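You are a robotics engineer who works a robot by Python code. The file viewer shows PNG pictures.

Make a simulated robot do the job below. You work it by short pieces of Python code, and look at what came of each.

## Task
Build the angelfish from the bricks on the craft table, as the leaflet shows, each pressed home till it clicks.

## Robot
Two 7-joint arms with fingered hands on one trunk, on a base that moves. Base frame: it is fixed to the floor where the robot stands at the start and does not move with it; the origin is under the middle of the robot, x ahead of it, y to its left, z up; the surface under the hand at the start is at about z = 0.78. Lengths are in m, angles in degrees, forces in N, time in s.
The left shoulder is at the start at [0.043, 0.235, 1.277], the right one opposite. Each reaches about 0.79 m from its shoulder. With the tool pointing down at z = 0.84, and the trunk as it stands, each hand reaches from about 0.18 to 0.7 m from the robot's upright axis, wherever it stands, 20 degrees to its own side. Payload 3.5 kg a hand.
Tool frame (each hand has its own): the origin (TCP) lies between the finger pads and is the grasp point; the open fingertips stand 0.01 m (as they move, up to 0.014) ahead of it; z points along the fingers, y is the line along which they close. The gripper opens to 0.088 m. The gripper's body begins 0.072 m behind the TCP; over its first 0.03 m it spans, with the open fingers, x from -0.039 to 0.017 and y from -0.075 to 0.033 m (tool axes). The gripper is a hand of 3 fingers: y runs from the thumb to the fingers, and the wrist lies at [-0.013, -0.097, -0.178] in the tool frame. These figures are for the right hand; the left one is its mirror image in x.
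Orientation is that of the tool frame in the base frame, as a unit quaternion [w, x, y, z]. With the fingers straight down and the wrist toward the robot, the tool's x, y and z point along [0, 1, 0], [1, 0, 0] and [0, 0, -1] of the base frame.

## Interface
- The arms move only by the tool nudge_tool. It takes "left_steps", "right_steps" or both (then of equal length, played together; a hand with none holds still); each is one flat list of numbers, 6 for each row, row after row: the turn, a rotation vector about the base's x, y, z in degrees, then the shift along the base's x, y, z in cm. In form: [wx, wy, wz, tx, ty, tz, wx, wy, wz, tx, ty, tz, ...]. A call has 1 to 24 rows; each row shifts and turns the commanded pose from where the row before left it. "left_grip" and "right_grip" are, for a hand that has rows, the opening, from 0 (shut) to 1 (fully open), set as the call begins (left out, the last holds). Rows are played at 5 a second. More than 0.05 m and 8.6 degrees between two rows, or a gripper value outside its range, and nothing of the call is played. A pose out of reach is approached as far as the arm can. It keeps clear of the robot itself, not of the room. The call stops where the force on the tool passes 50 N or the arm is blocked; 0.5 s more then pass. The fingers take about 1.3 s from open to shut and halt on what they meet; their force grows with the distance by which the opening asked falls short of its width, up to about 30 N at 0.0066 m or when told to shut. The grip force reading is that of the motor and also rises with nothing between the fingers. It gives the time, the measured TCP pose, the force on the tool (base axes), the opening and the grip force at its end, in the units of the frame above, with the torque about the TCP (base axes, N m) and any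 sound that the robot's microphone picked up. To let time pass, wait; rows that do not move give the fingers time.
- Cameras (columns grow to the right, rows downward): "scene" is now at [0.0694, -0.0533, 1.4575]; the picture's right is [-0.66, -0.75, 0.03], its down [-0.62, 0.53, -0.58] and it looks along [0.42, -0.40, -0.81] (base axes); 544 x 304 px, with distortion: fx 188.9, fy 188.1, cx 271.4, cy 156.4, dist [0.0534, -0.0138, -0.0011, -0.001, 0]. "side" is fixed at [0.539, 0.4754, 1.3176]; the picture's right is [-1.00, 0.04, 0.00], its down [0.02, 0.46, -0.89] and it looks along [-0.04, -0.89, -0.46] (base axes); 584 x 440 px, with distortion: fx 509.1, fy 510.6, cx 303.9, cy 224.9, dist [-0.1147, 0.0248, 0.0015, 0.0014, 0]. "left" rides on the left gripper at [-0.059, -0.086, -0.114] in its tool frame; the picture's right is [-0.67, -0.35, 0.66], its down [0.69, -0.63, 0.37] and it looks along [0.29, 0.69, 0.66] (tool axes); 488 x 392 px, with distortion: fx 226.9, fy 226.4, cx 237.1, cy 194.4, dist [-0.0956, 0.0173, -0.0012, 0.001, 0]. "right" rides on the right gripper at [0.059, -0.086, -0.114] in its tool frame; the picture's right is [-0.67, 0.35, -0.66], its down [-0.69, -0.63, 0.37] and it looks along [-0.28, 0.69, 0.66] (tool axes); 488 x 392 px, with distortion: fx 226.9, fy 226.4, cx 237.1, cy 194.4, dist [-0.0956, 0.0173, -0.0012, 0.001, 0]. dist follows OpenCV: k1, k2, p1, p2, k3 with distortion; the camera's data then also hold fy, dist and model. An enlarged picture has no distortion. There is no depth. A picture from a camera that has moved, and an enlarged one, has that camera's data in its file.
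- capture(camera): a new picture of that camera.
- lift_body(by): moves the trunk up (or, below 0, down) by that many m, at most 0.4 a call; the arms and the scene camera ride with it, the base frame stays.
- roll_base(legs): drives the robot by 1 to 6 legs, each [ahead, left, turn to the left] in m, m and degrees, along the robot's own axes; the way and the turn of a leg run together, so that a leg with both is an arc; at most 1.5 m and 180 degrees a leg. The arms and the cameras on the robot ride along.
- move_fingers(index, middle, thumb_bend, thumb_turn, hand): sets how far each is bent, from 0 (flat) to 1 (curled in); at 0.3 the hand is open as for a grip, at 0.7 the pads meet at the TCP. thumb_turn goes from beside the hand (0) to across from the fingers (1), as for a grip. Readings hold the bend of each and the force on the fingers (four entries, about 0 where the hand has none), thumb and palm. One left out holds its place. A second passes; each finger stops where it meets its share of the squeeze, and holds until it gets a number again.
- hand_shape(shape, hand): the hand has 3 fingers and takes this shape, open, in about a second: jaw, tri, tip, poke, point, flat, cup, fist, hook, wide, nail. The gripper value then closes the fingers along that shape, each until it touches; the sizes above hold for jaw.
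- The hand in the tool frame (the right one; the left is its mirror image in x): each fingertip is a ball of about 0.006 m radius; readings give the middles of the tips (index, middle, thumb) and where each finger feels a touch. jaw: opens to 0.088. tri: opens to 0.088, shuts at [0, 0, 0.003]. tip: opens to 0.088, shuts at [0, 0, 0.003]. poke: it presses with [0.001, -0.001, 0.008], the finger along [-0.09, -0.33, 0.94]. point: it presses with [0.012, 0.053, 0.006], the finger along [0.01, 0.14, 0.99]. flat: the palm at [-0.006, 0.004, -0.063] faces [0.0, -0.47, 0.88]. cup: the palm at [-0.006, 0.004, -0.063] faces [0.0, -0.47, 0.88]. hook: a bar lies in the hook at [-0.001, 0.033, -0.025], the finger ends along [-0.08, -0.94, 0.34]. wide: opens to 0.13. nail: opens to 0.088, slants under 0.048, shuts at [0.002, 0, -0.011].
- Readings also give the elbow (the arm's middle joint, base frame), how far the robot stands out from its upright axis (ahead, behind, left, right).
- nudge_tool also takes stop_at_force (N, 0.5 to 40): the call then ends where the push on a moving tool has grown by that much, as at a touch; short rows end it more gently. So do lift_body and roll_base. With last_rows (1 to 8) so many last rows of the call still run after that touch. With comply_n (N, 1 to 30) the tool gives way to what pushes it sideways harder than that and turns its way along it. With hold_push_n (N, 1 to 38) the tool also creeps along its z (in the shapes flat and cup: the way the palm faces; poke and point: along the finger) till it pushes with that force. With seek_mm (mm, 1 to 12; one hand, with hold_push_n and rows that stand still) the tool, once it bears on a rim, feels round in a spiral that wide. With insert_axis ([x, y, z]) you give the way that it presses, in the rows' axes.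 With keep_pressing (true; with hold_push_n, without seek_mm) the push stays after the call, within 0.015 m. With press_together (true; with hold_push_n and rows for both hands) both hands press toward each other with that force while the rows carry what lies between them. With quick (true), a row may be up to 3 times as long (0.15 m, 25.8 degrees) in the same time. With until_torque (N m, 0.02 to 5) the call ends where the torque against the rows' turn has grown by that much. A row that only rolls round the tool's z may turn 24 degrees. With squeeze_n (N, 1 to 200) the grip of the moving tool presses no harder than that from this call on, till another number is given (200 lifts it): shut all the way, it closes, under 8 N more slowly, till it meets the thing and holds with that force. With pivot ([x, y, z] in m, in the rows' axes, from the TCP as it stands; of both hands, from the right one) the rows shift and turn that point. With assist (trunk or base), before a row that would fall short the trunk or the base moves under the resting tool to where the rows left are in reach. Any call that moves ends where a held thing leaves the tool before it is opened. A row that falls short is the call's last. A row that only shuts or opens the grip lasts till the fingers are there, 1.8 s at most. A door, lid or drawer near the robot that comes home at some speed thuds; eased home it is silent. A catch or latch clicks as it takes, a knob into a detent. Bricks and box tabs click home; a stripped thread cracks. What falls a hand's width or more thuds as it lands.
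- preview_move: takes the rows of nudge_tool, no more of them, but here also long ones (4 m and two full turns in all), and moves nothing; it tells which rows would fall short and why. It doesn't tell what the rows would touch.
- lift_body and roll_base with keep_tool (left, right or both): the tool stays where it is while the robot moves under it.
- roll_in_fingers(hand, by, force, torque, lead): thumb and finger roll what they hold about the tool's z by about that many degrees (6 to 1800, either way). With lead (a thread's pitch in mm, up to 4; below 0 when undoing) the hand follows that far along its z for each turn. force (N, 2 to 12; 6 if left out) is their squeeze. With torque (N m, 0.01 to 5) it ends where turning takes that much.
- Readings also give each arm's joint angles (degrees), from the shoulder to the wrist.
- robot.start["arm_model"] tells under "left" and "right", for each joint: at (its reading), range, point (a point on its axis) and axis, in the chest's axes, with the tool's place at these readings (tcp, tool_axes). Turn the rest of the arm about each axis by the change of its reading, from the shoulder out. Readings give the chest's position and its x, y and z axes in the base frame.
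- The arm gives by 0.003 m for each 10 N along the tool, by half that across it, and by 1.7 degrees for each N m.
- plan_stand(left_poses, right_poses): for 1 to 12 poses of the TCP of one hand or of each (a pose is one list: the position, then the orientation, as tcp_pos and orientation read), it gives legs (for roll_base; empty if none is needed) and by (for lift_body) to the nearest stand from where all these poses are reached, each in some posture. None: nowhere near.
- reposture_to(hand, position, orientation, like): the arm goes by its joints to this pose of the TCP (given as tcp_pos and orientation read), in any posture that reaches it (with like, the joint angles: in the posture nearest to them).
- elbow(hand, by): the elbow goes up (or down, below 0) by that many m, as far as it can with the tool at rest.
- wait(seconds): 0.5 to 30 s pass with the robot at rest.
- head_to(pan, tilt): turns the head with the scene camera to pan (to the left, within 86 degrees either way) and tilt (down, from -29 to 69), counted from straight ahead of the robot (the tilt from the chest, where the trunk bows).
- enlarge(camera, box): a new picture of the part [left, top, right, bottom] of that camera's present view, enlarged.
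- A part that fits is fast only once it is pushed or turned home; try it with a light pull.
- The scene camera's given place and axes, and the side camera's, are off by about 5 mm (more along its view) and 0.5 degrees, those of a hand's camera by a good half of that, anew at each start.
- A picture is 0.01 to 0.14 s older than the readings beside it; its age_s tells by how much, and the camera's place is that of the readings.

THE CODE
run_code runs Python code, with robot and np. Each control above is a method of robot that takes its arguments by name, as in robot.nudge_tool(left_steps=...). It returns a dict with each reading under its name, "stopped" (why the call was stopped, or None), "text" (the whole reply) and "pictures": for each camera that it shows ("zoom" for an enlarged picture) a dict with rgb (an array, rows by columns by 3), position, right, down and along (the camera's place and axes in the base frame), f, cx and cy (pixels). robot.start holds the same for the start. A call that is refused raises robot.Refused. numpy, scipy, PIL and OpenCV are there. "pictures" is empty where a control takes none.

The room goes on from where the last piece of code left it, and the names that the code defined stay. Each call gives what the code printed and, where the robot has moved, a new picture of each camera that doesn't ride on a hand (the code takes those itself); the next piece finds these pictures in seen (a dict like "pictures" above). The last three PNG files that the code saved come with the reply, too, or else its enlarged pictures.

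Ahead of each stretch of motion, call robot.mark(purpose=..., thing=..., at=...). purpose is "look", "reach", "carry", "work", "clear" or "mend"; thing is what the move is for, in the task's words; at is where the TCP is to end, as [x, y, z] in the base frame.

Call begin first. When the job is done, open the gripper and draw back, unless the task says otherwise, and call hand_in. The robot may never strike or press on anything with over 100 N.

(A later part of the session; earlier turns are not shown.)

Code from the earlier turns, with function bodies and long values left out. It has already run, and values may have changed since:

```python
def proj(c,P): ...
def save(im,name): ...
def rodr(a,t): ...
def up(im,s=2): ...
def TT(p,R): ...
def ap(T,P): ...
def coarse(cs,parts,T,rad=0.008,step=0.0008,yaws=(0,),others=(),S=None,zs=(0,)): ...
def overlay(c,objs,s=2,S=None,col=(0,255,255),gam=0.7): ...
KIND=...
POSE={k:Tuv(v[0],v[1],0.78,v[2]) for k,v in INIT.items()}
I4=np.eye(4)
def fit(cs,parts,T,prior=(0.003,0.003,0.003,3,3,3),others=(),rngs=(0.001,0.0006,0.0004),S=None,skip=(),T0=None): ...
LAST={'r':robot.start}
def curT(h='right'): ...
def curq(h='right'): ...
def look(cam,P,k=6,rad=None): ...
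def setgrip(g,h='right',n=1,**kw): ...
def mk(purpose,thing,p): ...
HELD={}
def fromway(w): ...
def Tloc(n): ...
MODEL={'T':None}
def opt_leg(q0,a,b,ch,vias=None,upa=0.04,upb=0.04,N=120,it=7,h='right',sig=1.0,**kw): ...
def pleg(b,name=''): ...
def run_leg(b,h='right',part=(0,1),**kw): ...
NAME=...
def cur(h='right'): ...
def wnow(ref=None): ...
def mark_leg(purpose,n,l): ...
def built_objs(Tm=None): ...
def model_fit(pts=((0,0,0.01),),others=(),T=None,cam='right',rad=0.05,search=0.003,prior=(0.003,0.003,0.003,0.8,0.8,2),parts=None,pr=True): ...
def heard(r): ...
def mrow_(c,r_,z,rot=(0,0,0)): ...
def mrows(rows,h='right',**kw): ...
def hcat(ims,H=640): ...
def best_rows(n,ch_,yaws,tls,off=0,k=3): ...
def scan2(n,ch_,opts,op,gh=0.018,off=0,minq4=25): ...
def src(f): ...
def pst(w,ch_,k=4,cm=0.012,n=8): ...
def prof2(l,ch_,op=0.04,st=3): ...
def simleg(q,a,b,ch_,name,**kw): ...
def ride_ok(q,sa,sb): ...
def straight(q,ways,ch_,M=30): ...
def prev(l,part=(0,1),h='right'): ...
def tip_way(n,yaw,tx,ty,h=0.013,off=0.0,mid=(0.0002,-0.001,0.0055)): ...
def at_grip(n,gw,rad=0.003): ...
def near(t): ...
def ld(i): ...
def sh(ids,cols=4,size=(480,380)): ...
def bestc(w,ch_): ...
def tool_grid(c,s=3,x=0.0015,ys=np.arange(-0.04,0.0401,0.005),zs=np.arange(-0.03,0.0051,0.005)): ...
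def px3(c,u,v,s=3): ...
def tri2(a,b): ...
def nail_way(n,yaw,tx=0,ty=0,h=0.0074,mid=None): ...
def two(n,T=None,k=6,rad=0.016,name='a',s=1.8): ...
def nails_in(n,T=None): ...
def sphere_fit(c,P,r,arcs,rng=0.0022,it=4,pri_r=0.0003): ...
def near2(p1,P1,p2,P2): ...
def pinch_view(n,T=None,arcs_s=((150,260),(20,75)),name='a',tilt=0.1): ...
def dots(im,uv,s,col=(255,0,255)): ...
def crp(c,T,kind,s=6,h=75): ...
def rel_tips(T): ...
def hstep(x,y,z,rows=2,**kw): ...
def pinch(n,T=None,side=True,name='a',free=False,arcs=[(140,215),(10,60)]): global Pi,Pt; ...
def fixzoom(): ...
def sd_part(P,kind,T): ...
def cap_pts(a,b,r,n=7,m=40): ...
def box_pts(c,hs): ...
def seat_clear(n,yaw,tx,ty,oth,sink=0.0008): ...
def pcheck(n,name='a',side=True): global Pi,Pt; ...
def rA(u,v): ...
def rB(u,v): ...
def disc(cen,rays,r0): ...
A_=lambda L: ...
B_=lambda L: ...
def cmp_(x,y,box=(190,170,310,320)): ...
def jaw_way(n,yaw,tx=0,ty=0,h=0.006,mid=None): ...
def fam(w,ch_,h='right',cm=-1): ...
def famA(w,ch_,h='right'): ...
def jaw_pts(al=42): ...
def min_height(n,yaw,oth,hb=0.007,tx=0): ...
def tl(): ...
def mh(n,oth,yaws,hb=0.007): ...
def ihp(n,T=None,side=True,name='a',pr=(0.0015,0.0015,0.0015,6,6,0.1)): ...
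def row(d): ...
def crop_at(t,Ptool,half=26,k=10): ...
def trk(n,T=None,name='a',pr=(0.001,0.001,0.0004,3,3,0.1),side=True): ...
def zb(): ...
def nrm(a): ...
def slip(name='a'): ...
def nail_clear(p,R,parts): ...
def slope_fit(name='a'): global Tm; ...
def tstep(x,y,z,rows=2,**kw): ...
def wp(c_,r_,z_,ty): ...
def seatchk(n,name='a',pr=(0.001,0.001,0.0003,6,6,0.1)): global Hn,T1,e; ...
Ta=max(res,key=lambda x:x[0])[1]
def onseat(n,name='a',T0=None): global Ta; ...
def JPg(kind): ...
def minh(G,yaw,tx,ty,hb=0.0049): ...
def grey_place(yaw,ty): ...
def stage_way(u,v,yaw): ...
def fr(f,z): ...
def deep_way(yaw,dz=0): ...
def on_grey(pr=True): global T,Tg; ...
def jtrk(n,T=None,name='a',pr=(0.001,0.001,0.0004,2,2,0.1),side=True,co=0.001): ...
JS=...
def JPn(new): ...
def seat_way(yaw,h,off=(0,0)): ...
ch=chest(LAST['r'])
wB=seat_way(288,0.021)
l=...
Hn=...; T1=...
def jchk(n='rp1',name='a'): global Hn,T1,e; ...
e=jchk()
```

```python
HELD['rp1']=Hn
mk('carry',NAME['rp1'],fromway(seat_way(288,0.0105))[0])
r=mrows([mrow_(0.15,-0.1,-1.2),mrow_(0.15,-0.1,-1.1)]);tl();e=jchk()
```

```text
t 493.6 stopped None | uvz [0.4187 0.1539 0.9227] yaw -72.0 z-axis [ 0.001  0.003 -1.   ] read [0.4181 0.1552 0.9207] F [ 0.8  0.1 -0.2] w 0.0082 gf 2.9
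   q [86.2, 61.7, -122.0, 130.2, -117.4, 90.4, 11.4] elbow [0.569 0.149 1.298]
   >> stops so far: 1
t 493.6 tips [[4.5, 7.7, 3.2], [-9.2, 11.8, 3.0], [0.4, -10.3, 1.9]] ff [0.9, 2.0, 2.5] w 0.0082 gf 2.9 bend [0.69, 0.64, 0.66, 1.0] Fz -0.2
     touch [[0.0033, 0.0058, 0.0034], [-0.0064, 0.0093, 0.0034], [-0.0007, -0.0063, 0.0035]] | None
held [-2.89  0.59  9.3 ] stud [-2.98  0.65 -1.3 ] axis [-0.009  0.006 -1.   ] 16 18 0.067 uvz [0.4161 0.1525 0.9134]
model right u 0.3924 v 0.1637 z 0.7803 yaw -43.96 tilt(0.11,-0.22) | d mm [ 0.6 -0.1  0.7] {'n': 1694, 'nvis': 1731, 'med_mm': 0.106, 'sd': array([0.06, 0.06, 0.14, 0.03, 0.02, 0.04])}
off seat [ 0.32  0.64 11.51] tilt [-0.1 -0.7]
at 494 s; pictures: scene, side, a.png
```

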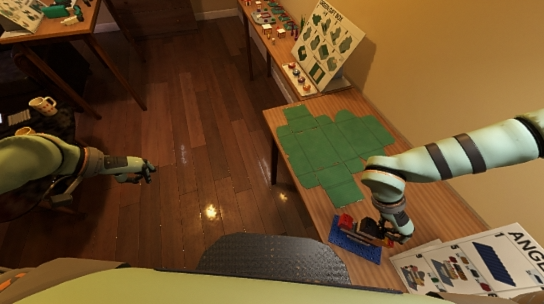

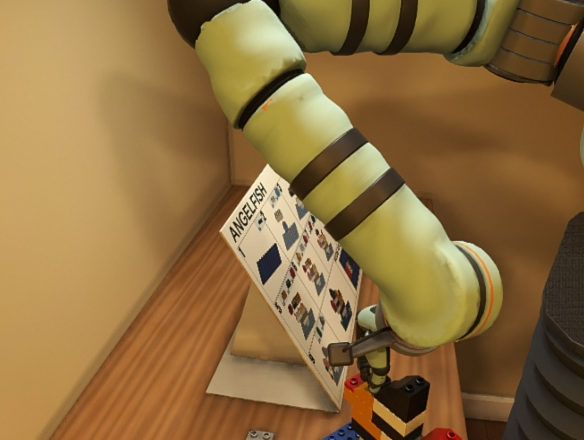

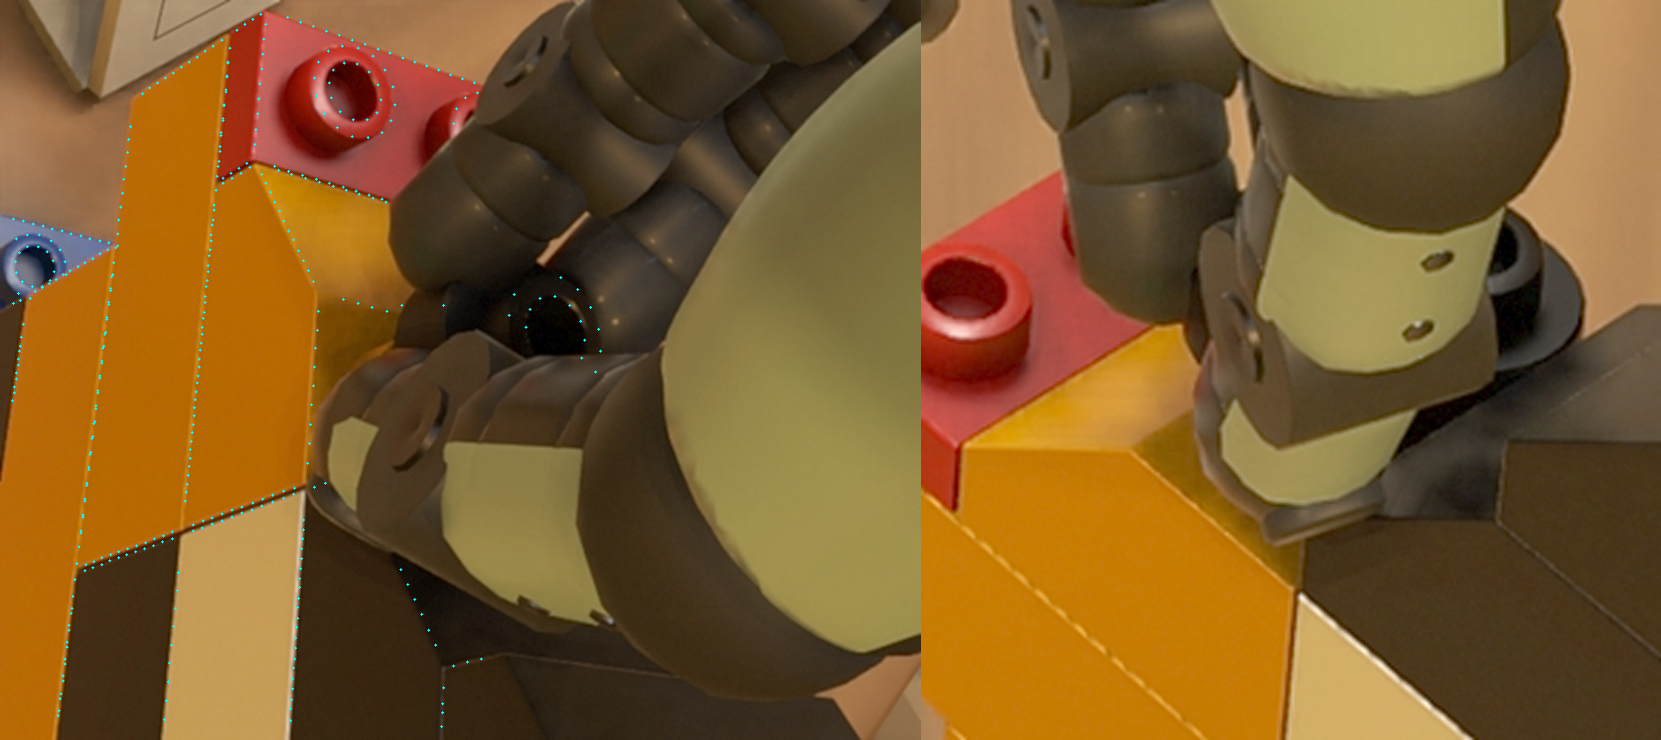

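```python
HELD['rp1']=Hn
mk('carry',NAME['rp1'],fromway(seat_way(288,0.0097))[0])
r=mrows([mrow_(-0.1,-0.25,-0.9),mrow_(-0.1,-0.25,-0.9)]);tl();e=jchk()
```

```text
t 494.3 stopped None | uvz [0.4188 0.1537 0.9198] yaw -72.0 z-axis [-0.     0.004 -1.   ] read [0.4197 0.1541 0.9185] F [ 0.3 -1.7  0.9] w 0.0099 gf 3.4
   q [85.7, 61.5, -122.1, 130.0, -117.7, 90.1, 11.7] elbow [0.563 0.148 1.298]
   >> stops so far: 1
t 494.3 tips [[4.9, 7.5, 3.4], [-9.0, 11.3, 4.0], [0.4, -10.3, 1.9]] ff [1.2, 2.2, 4.8] w 0.0099 gf 3.4 bend [0.7, 0.64, 0.65, 1.0] Fz 0.9
     touch [[0.0023, 0.0058, 0.0033], [-0.0068, 0.0085, 0.0031], [-0.0021, -0.0074, 0.0047]] | None
held [-3.15  1.1   9.32] stud [-3.32  1.24 -1.28] axis [-0.015  0.013 -1.   ] 17 20 0.082 uvz [0.4161 0.1517 0.9105]
model right u 0.3925 v 0.1646 z 0.7797 yaw -43.87 tilt(-0.12,-0.14) | d mm [ 0.1  0.9 -0.7] {'n': 1654, 'nvis': 1684, 'med_mm': 0.102, 'sd': array([0.06, 0.06, 0.14, 0.03, 0.02, 0.04])}
off seat [ 1.96 -0.49  9.21] tilt [ 0.4 -1.1]
at 494 s; pictures: scene, side, a.png
```

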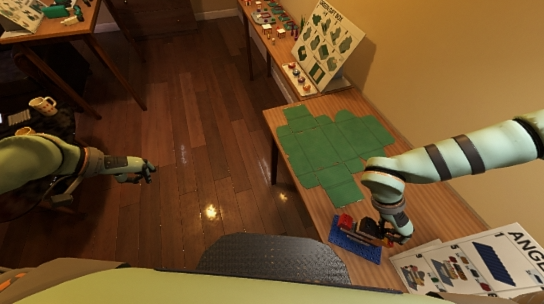

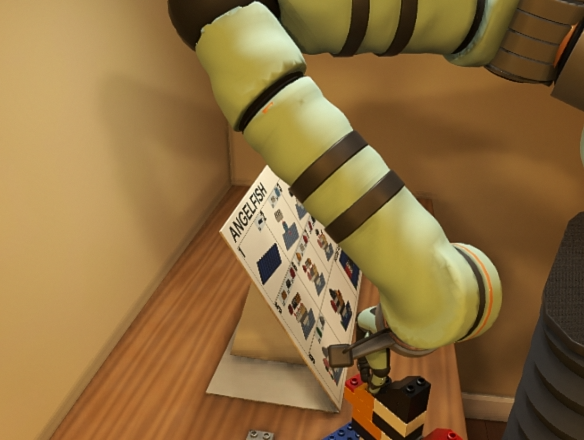

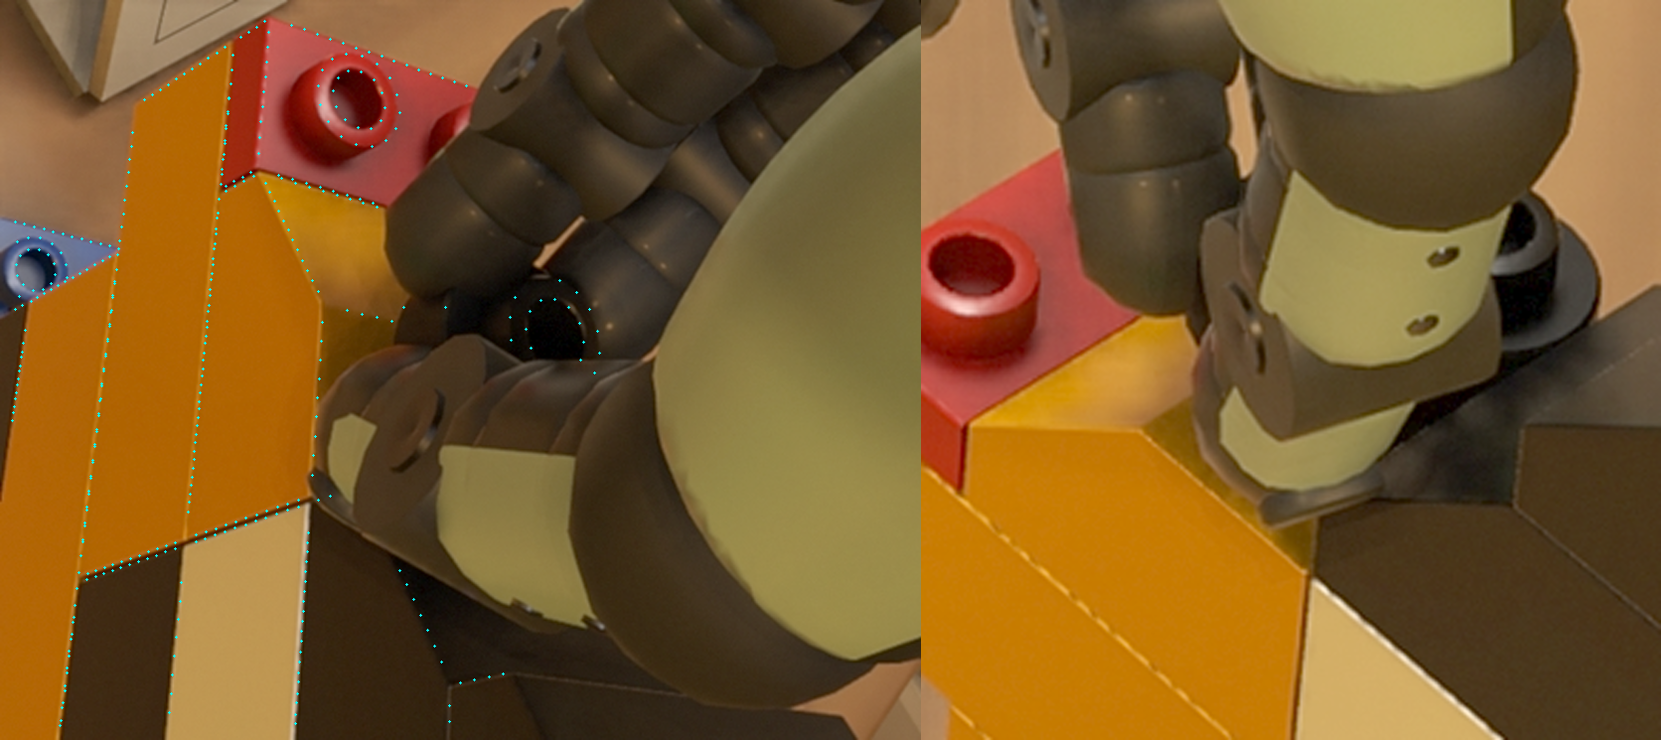

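```python
mk('carry',NAME['rp1'],fromway(seat_way(288,0.011))[0])
r=mrows([mrow_(-0.3,0.15,0.9),mrow_(-0.3,0.15,0.8)]);tl();e=jchk()
```

```text
t 494.9 stopped None | uvz [0.4178 0.1551 0.9196] yaw -72.0 z-axis [ 0.001  0.005 -1.   ] read [0.4179 0.1552 0.9197] F [ 0.5 -0.6  0.4] w 0.0101 gf 2.3
   q [85.8, 61.3, -121.9, 130.0, -117.5, 90.2, 11.7] elbow [0.563 0.148 1.295]
   >> stops so far: 1
t 494.9 tips [[4.9, 7.5, 3.4], [-9.0, 11.3, 4.0], [0.4, -10.3, 1.9]] ff [1.0, 2.3, 4.2] w 0.0101 gf 2.3 bend [0.7, 0.64, 0.65, 1.0] Fz 0.4
     touch [[0.0023, 0.0067, 0.0028], [-0.0066, 0.0084, 0.0038], [-0.0018, -0.0073, 0.0038]] | None
held [-3.39  1.11  9.32] stud [-3.59  1.25 -1.28] axis [-0.019  0.013 -1.   ] 18 19 0.097 uvz [0.4149 0.1531 0.9103]
model right u 0.3919 v 0.1658 z 0.7789 yaw -43.85 tilt(-0.14,-0.19) | d mm [-0.7  1.2 -0.8] {'n': 1647, 'nvis': 1673, 'med_mm': 0.096, 'sd': array([0.06, 0.06, 0.14, 0.03, 0.02, 0.04])}
off seat [ 1.39 -0.63  9.79] tilt [ 0.3 -1.3]
at 495 s; pictures: scene, side, a.png
```

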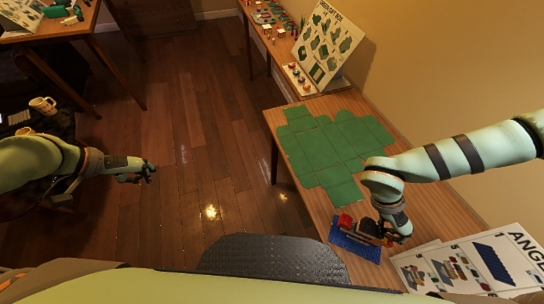

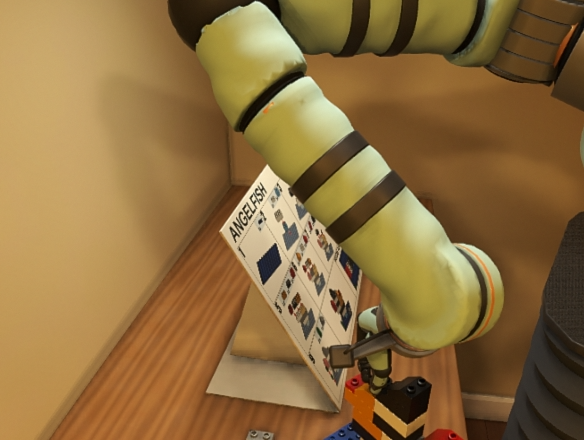

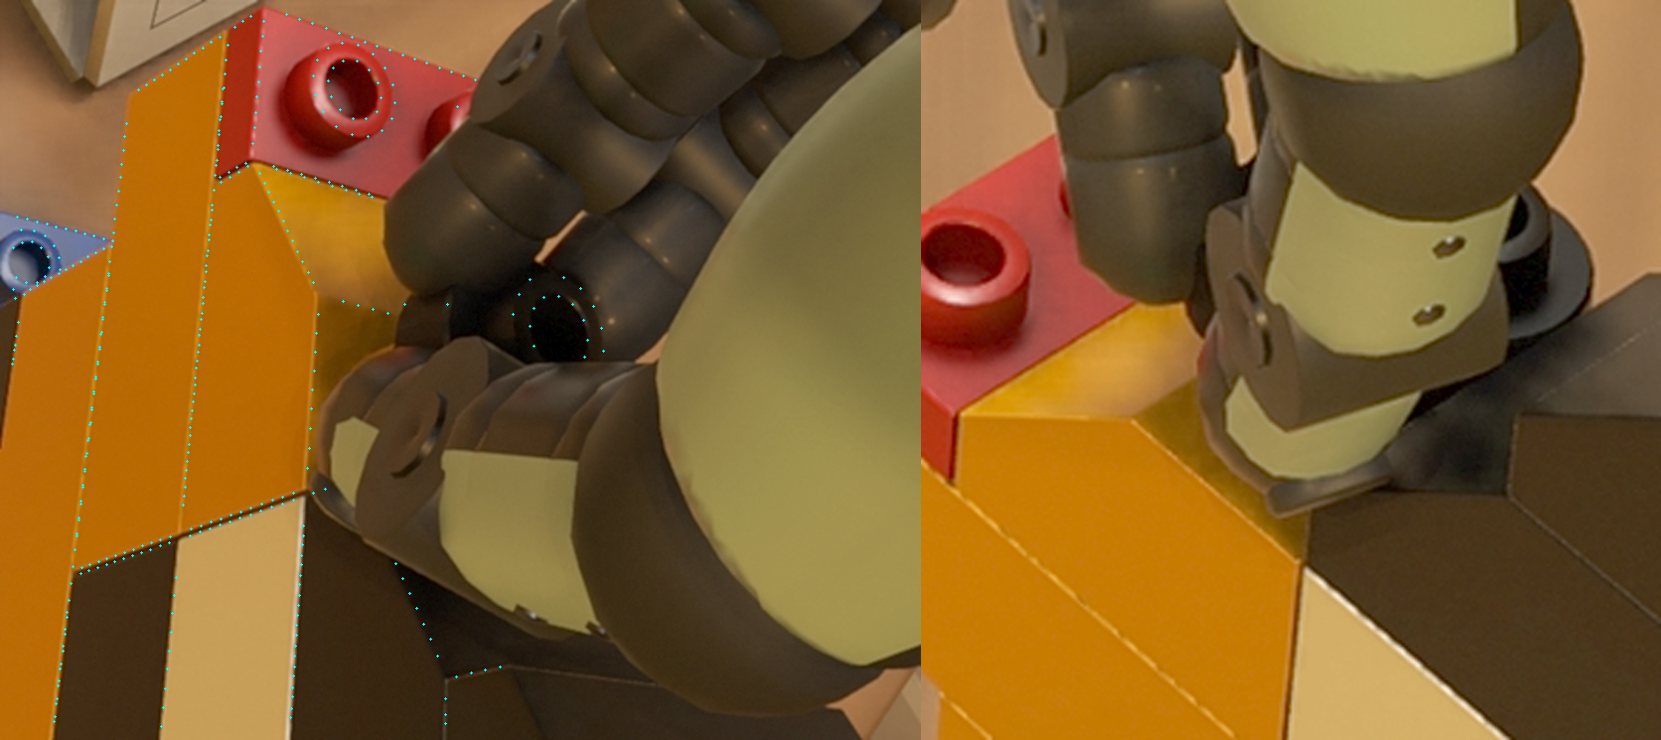

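```python
mk('carry',NAME['rp1'],fromway(seat_way(288,0.0113))[0])
r=mrows([mrow_(-0.2,0.3,0.9),mrow_(-0.3,0.3,0.7)]);tl();e=jchk()
```

```text
t 496.1 stopped None | uvz [0.417  0.1558 0.9216] yaw -72.0 z-axis [-0.001  0.003 -1.   ] read [0.4181 0.155  0.9203] F [-0.3 -0.6 -0.2] w 0.01 gf 3.0
   q [86.0, 61.5, -121.9, 130.1, -117.4, 90.3, 11.6] elbow [0.561 0.151 1.297]
   >> stops so far: 1
t 496.1 tips [[4.9, 7.5, 3.4], [-9.0, 11.4, 2.6], [0.2, -10.4, 2.3]] ff [0.8, 1.9, 2.2] w 0.01 gf 3.0 bend [0.7, 0.64, 0.65, 1.0] Fz -0.2
     touch [[0.0025, 0.0058, 0.0035], [-0.0069, 0.0092, 0.0033], [-0.0006, -0.0061, 0.0017]] | None
held [-3.44  0.61  9.31] stud [-3.64  0.73 -1.29] axis [-0.019  0.012 -1.   ] 19 19 0.076 uvz [0.4139 0.1542 0.9123]
model right u 0.3904 v 0.1659 z 0.7797 yaw -43.83 tilt(-0.04,-0.10) | d mm [-1.4  0.1  0.8] {'n': 1666, 'nvis': 1700, 'med_mm': 0.099, 'sd': array([0.06, 0.06, 0.14, 0.03, 0.02, 0.04])}
off seat [ 0.94  0.03 11.02] tilt [ 0.2 -1.2]
at 496 s; pictures: scene, side, a.png
```

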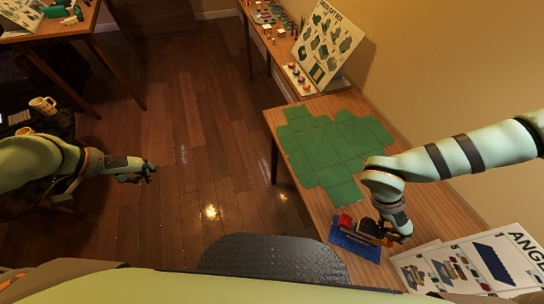

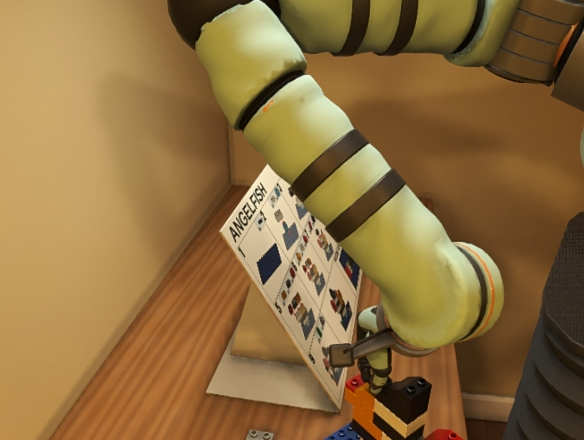

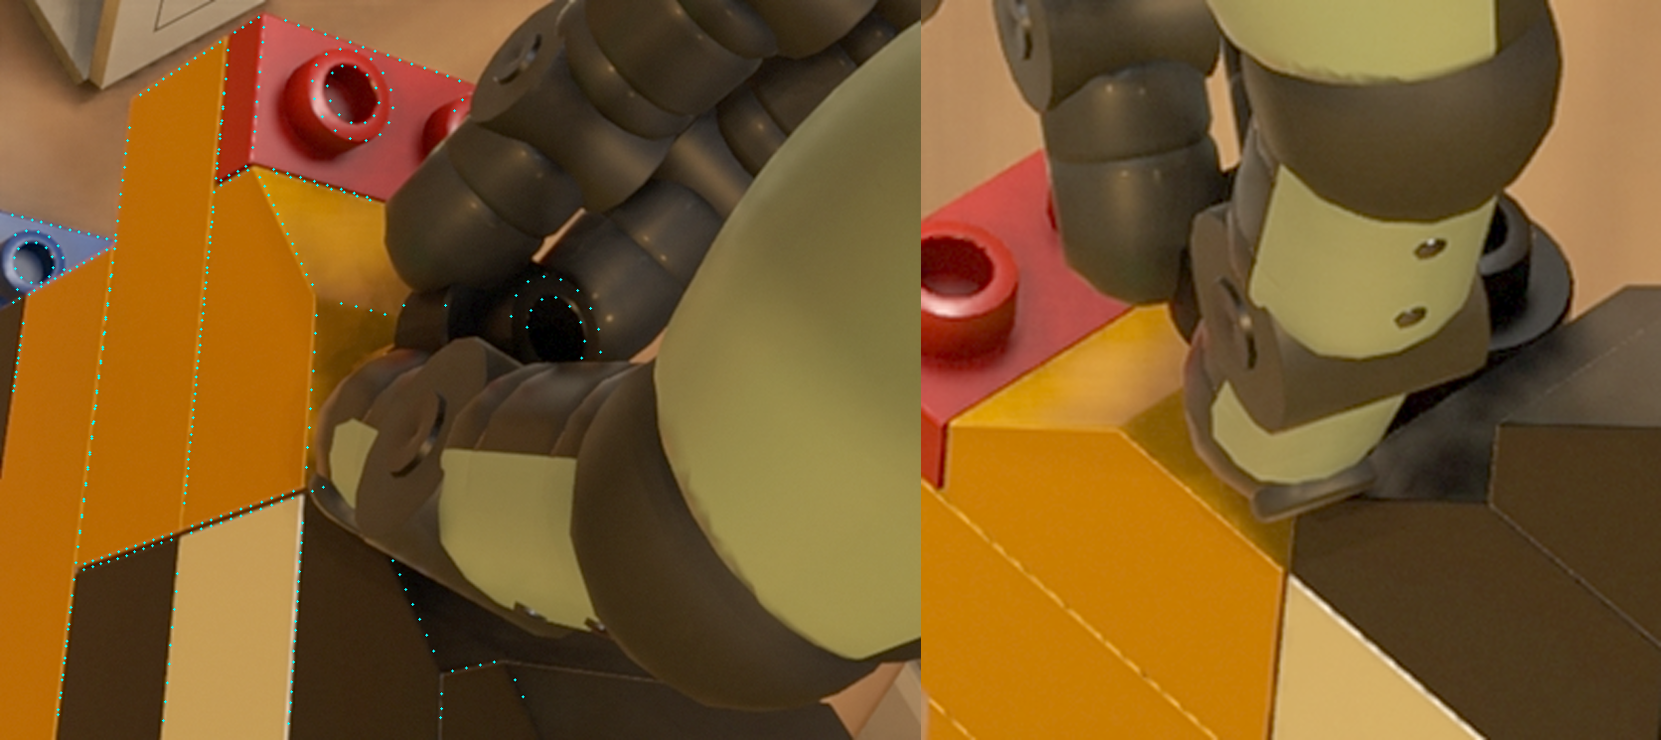

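```python
HELD['rp1']=Hn
mk('carry',NAME['rp1'],fromway(seat_way(288,0.0118))[0])
r=mrows([mrow_(-0.7,0.2,0.8)]);tl();e=jchk()
```

```text
t 496.7 stopped None | uvz [0.4188 0.1558 0.9219] yaw -72.0 z-axis [ 0.003  0.004 -1.   ] read [0.4182 0.1553 0.9219] F [-0.4 -0.1 -0.7] w 0.01 gf 3.0
   q [86.2, 61.5, -121.8, 130.2, -117.3, 90.5, 11.6] elbow [0.561 0.151 1.297]
   >> stops so far: 1
t 496.7 tips [[4.9, 7.5, 3.4], [-9.0, 11.4, 2.6], [0.2, -10.4, 2.3]] ff [0.7, 1.9, 2.3] w 0.01 gf 3.0 bend [0.7, 0.64, 0.65, 1.0] Fz -0.7
     touch [[0.003, 0.0067, 0.0028], [-0.007, 0.0089, 0.0028], [-0.0009, -0.0062, 0.0021]] | None
held [-3.36  0.58  9.32] stud [-3.59  0.73 -1.28] axis [-0.022  0.014 -1.   ] 19 19 0.067 uvz [0.4158 0.1542 0.9126]
model right u 0.3932 v 0.1658 z 0.7788 yaw -43.79 tilt(-0.23,-0.14) | d mm [ 2.8 -0.1 -0.8] {'n': 1725, 'nvis': 1759, 'med_mm': 0.101, 'sd': array([0.05, 0.05, 0.14, 0.03, 0.02, 0.04])}
off seat [ 0.48 -0.08 12.08] tilt [ 0.2 -1.5]
at 497 s; pictures: scene, side, a.png
```

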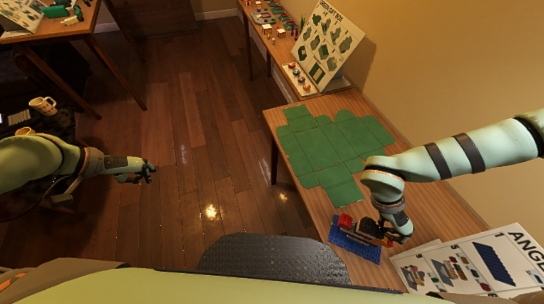

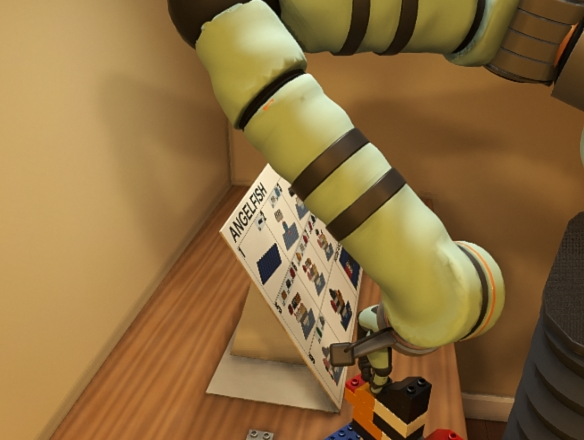

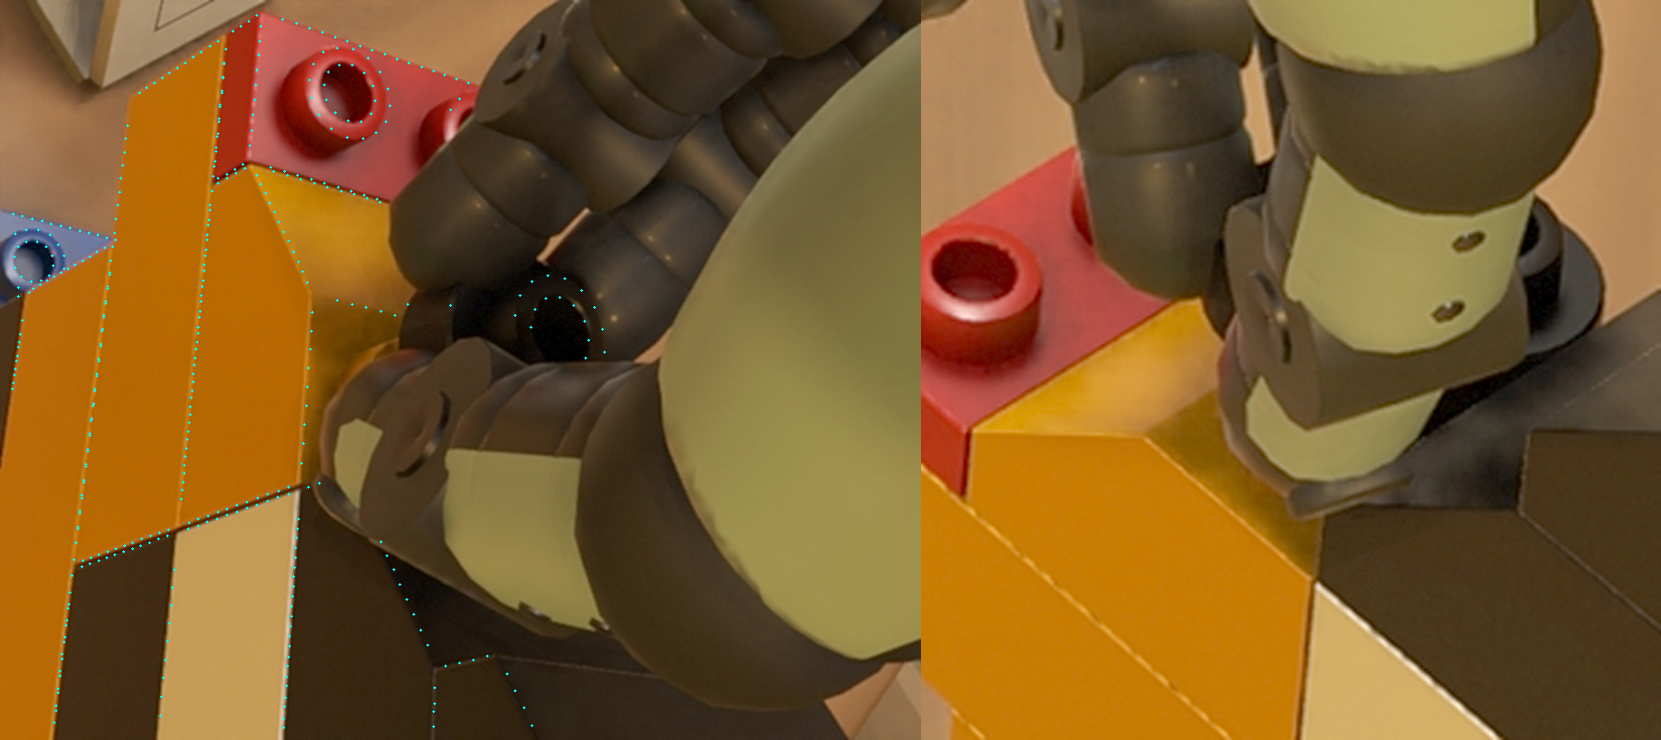

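```python
mk('carry',NAME['rp1'],cur()[0])
r=setgrip(0.18);tl();print(heard(r))
Ts=MODEL['T']@Tloc('rp1')
c1=look('right',ap(Ts,[0,0,0.008]),rad=0.022);c2=look('side',ap(Ts,[0,0,0.008]),k=6);p=np.array(proj(c2,ap(Ts,[0,0,0.006]))).ravel();x0=int(max(0,p[0]-130));y0=int(max(0,p[1]-130))
save(hcat([up((255*(c1['rgb']/255.)**0.55).astype(np.uint8),2),up((255*(c2['rgb'][y0:y0+260,x0:x0+260]/255.)**0.6).astype(np.uint8),3)],760),'a')
```

```text
t 497.7 stopped None | uvz [0.4173 0.1547 0.9221] yaw -72.0 z-axis [-0.     0.004 -1.   ] read [0.4187 0.155  0.9217] F [ 1.  -0.4  0.1] w 0.0135 gf 0.1
   q [86.2, 61.6, -121.8, 130.2, -117.3, 90.4, 11.5] elbow [0.561 0.151 1.297]
   >> stops so far: 1
   tips [[0.0049, 0.0096, 0.0031], [-0.0093, 0.0148, 0.0046], [0.0002, -0.0131, 0.0018]] ff [0.1, 0.0, 0.0, 0.0, 0.6, 0.0]
t 497.7 tips [[4.9, 9.6, 3.1], [-9.3, 14.8, 4.6], [0.2, -13.1, 1.8]] ff [0.1, 0.0, 0.6] w 0.0135 gf 0.1 bend [0.67, 0.62, 0.64, 1.0] Fz 0.1
     touch [None, None, [-0.005, -0.0141, 0.0086]] | None
[]
at 498 s; pictures: scene, side, a.png
```

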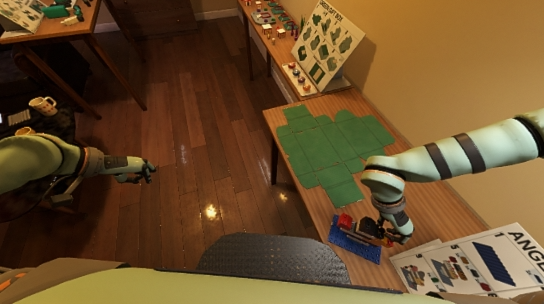

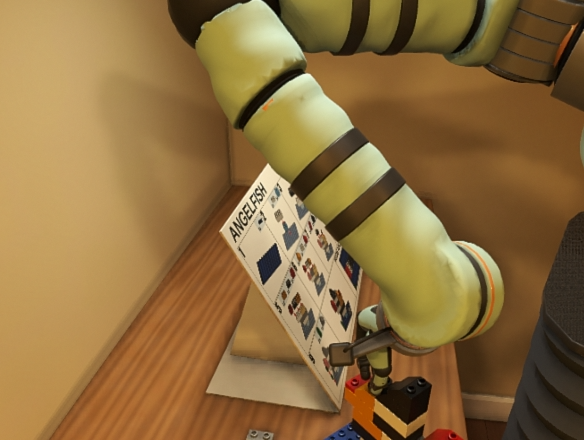

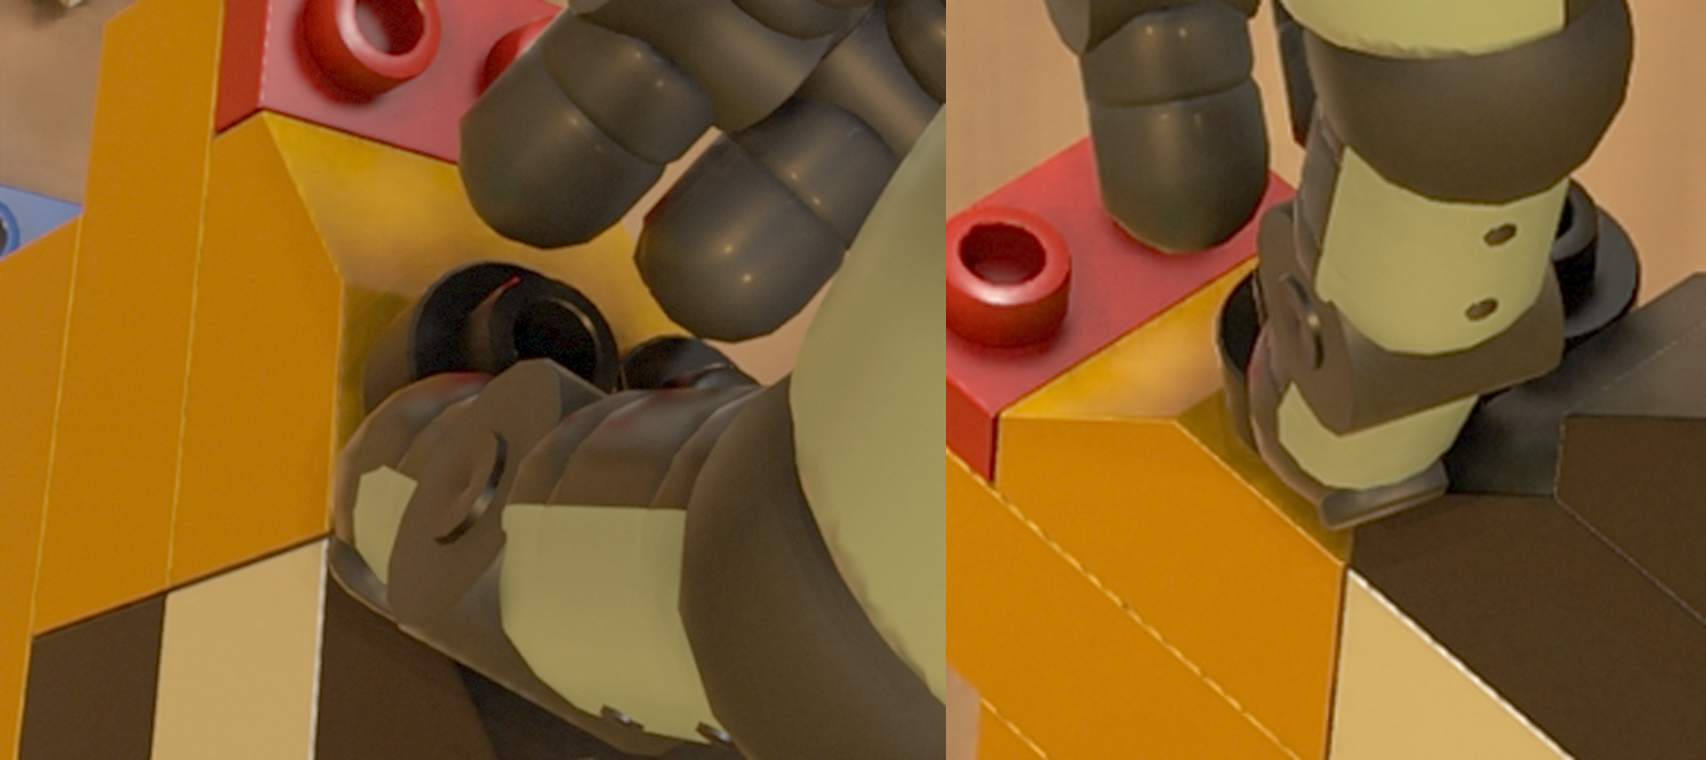

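```python
def seatfit(n='rp1',name='a'):
    global Ta
    z=Tloc(n)[2,3];Ts=MODEL['T']@Tloc(n)
    Tm,cs=model_fit([(0.036,0.004,z-0.008),(0.03,0.025,0.06)],others=[(KIND[n],Ts@TT([0,0,0.003],np.eye(3)))],rad=0.036,search=0.003);MODEL['T']=Tm
    Ts=Tm@Tloc(n);c1=look('right',ap(Ts,[0,0,0.007]),rad=0.016)
    t=np.array(LAST['r']['right_fingertips']);Tt=curT();dt=t[2]-np.array([0.0005,-0.0105,0.002])
    c1['S']=np.array([np.r_[ap(Tt,np.array(p_)+dt),r_] for p_,r_ in JS[2:]]+[np.r_[ap(Tt,t[i]+[0,-0.0005,0.0025]),0.0068] for i in (0,1)])
    res=[]
    for z0,tc,tr in ((0,0,0),(0.002,0,0),(0.0043,0,0),(0.003,12,0),(0.003,-12,0),(0.003,0,12),(0.003,0,-12)):
        T0=Ts@TT([0,0,z0],rodr([0,1,0],np.radians(tc))@rodr([1,0,0],np.radians(tr)))
        T0,s=coarse([c1],[(KIND[n],I4)],T0,rad=0.001,step=0.0004)
        Ta,info=fit([c1],[(KIND[n],I4)],T0,prior=(0.001,0.001,0.001,8,8,0.1),rngs=(0.0008,0.0006,0.0004,0.0003))
        M=np.linalg.inv(Ts)@Ta;res.append((info['n']/max(info['nvis'],1)-2*info['med_mm'],Ta));print('  ',z0,tc,tr,(M[:3,3]*1000).round(2),np.degrees(M[:2,2]).round(1),info['n'],info['nvis'],info['med_mm'])
    Ta=max(res,key=lambda x:x[0])[1]
    save(hcat([overlay(c1,[(KIND[n],Ta)],2,gam=0.5),overlay(c1,[(KIND[n],Ts),(KIND[n],Tm@Tloc('rp2'))],2,gam=0.5)],760),name)
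seatfit()
```

```text
model right u 0.3908 v 0.1650 z 0.7793 yaw -43.82 tilt(-0.10,-0.15) | d mm [-2.4 -0.8  0.4] {'n': 1687, 'nvis': 1723, 'med_mm': 0.101, 'sd': array([0.06, 0.06, 0.15, 0.03, 0.02, 0.04])}
   0 0 0 [ 1.54 -0.44  0.13] [-2.4  1.6] 20 28 0.101
   0.002 0 0 [ 0.87 -0.44  1.81] [ 2.7 -1.3] 20 28 0.093
   0.0043 0 0 [0.2  0.94 4.36] [0.2 1.2] 21 27 0.069
   0.003 12 0 [ 0.08 -0.07  2.95] [9.7 5.6] 29 31 0.064
   0.003 -12 0 [ 1.19 -0.22  2.99] [-13.7  -1.4] 14 23 0.065
   0.003 0 12 [1.13 0.67 3.16] [ -3.2 -10.9] 17 27 0.146
   0.003 0 -12 [ 0.66 -0.61  2.89] [5.4 9.4] 29 30 0.095
at 498 s; pictures: a.png
```

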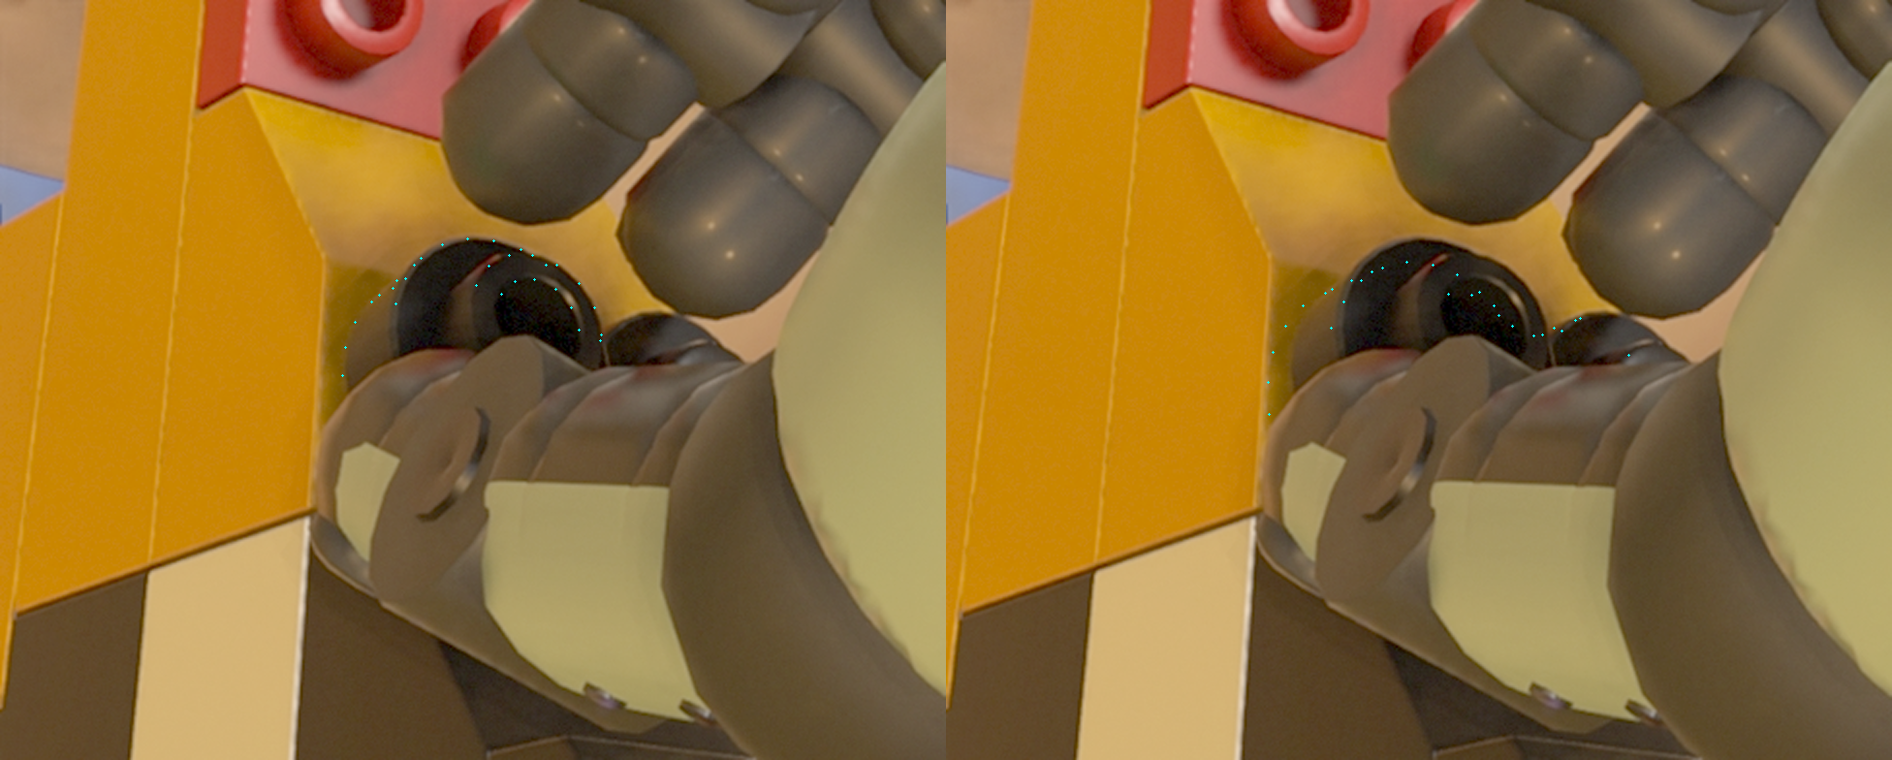

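```python
POSE['rp1']=Ta
mk('work',NAME['rp1'],cur()[0]+[0,0,0.002])
r=mrows([mrow_(0,0,3.5),mrow_(0,0,3.5)])
if r['stopped']: r=mrows([mrow_(0,0,3.5)])
print((ap(np.linalg.inv(MODEL['T']@Tloc('rp1')),ap(curT(),[-0.002,0.0007,0.0055]))*1000).round(1))
h_=ap(np.linalg.inv(MODEL['T']@Tloc('rp1')),ap(curT(),[-0.002,0.0007,0.0055]))[2]
if h_>0.0205:
    r=setgrip(0.0,squeeze_n=8);tl()
    seatfit()
```

```text
t 498.4 stopped None | uvz [0.4183 0.1543 0.9295] yaw -71.9 z-axis [-0.     0.004 -1.   ] read [0.4189 0.1556 0.928 ] F [-0.2 -0.1  0.1] w 0.016 gf 0.0
   q [87.1, 62.3, -121.7, 131.1, -116.9, 91.0, 11.2] elbow [0.565 0.147 1.303]
   >> stops so far: 1
[ 2.9  1.7 23.1]
t 499.7 stopped None | uvz [0.4183 0.1543 0.9293] yaw -71.9 z-axis [-0.     0.003 -1.   ] read [0.419  0.1556 0.9278] F [ 0.1 -0.8 -0.3] w 0.0 gf 7.8
   q [87.1, 62.3, -121.7, 131.0, -116.9, 91.0, 11.1] elbow [0.565 0.147 1.303]
   >> stops so far: 1
   tips [[0.005, 0.0027, 0.0027], [-0.0092, 0.0026, 0.0029], [0.0006, -0.005, 0.0023]] ff [0.0, 0.0, 0.0, 0.1, 0.1, 0.0]
t 499.7 tips [[5.0, 2.7, 2.7], [-9.2, 2.6, 2.9], [0.6, -5.0, 2.3]] ff [0.0, 0.0, 0.1] w 0.0 gf 7.8 bend [0.7, 0.71, 0.7, 1.0] Fz -0.3
     touch [None, None, [-0.005, -0.0141, 0.0086]] | None
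model right u 0.3917 v 0.1641 z 0.7797 yaw -43.73 tilt(-0.09,-0.07) | d mm [ 1.  -0.9  0.4] {'n': 1770, 'nvis': 1804, 'med_mm': 0.108, 'sd': array([0.06, 0.06, 0.15, 0.03, 0.02, 0.04])}
   0 0 0 [ 1.09 -1.43  0.29] [3.4 2. ] 19 27 0.108
   0.002 0 0 [ 1.04 -0.65  2.04] [0.8 3.5] 21 27 0.075
   0.0043 0 0 [0.16 0.87 4.5 ] [1.6 4.2] 22 27 0.151
   0.003 12 0 [-0.04  0.11  3.16] [12.5  4.2] 24 25 0.05
   0.003 -12 0 [ 0.62 -1.25  3.27] [-15.2  -1.9] 14 22 0.102
   0.003 0 12 [-0.05  0.83  3.27] [  1.6 -11.5] 15 25 0.082
   0.003 0 -12 [ 0.87 -0.68  3.01] [ 2.8 11.2] 20 26 0.09
at 500 s; pictures: scene, side, a.png
```

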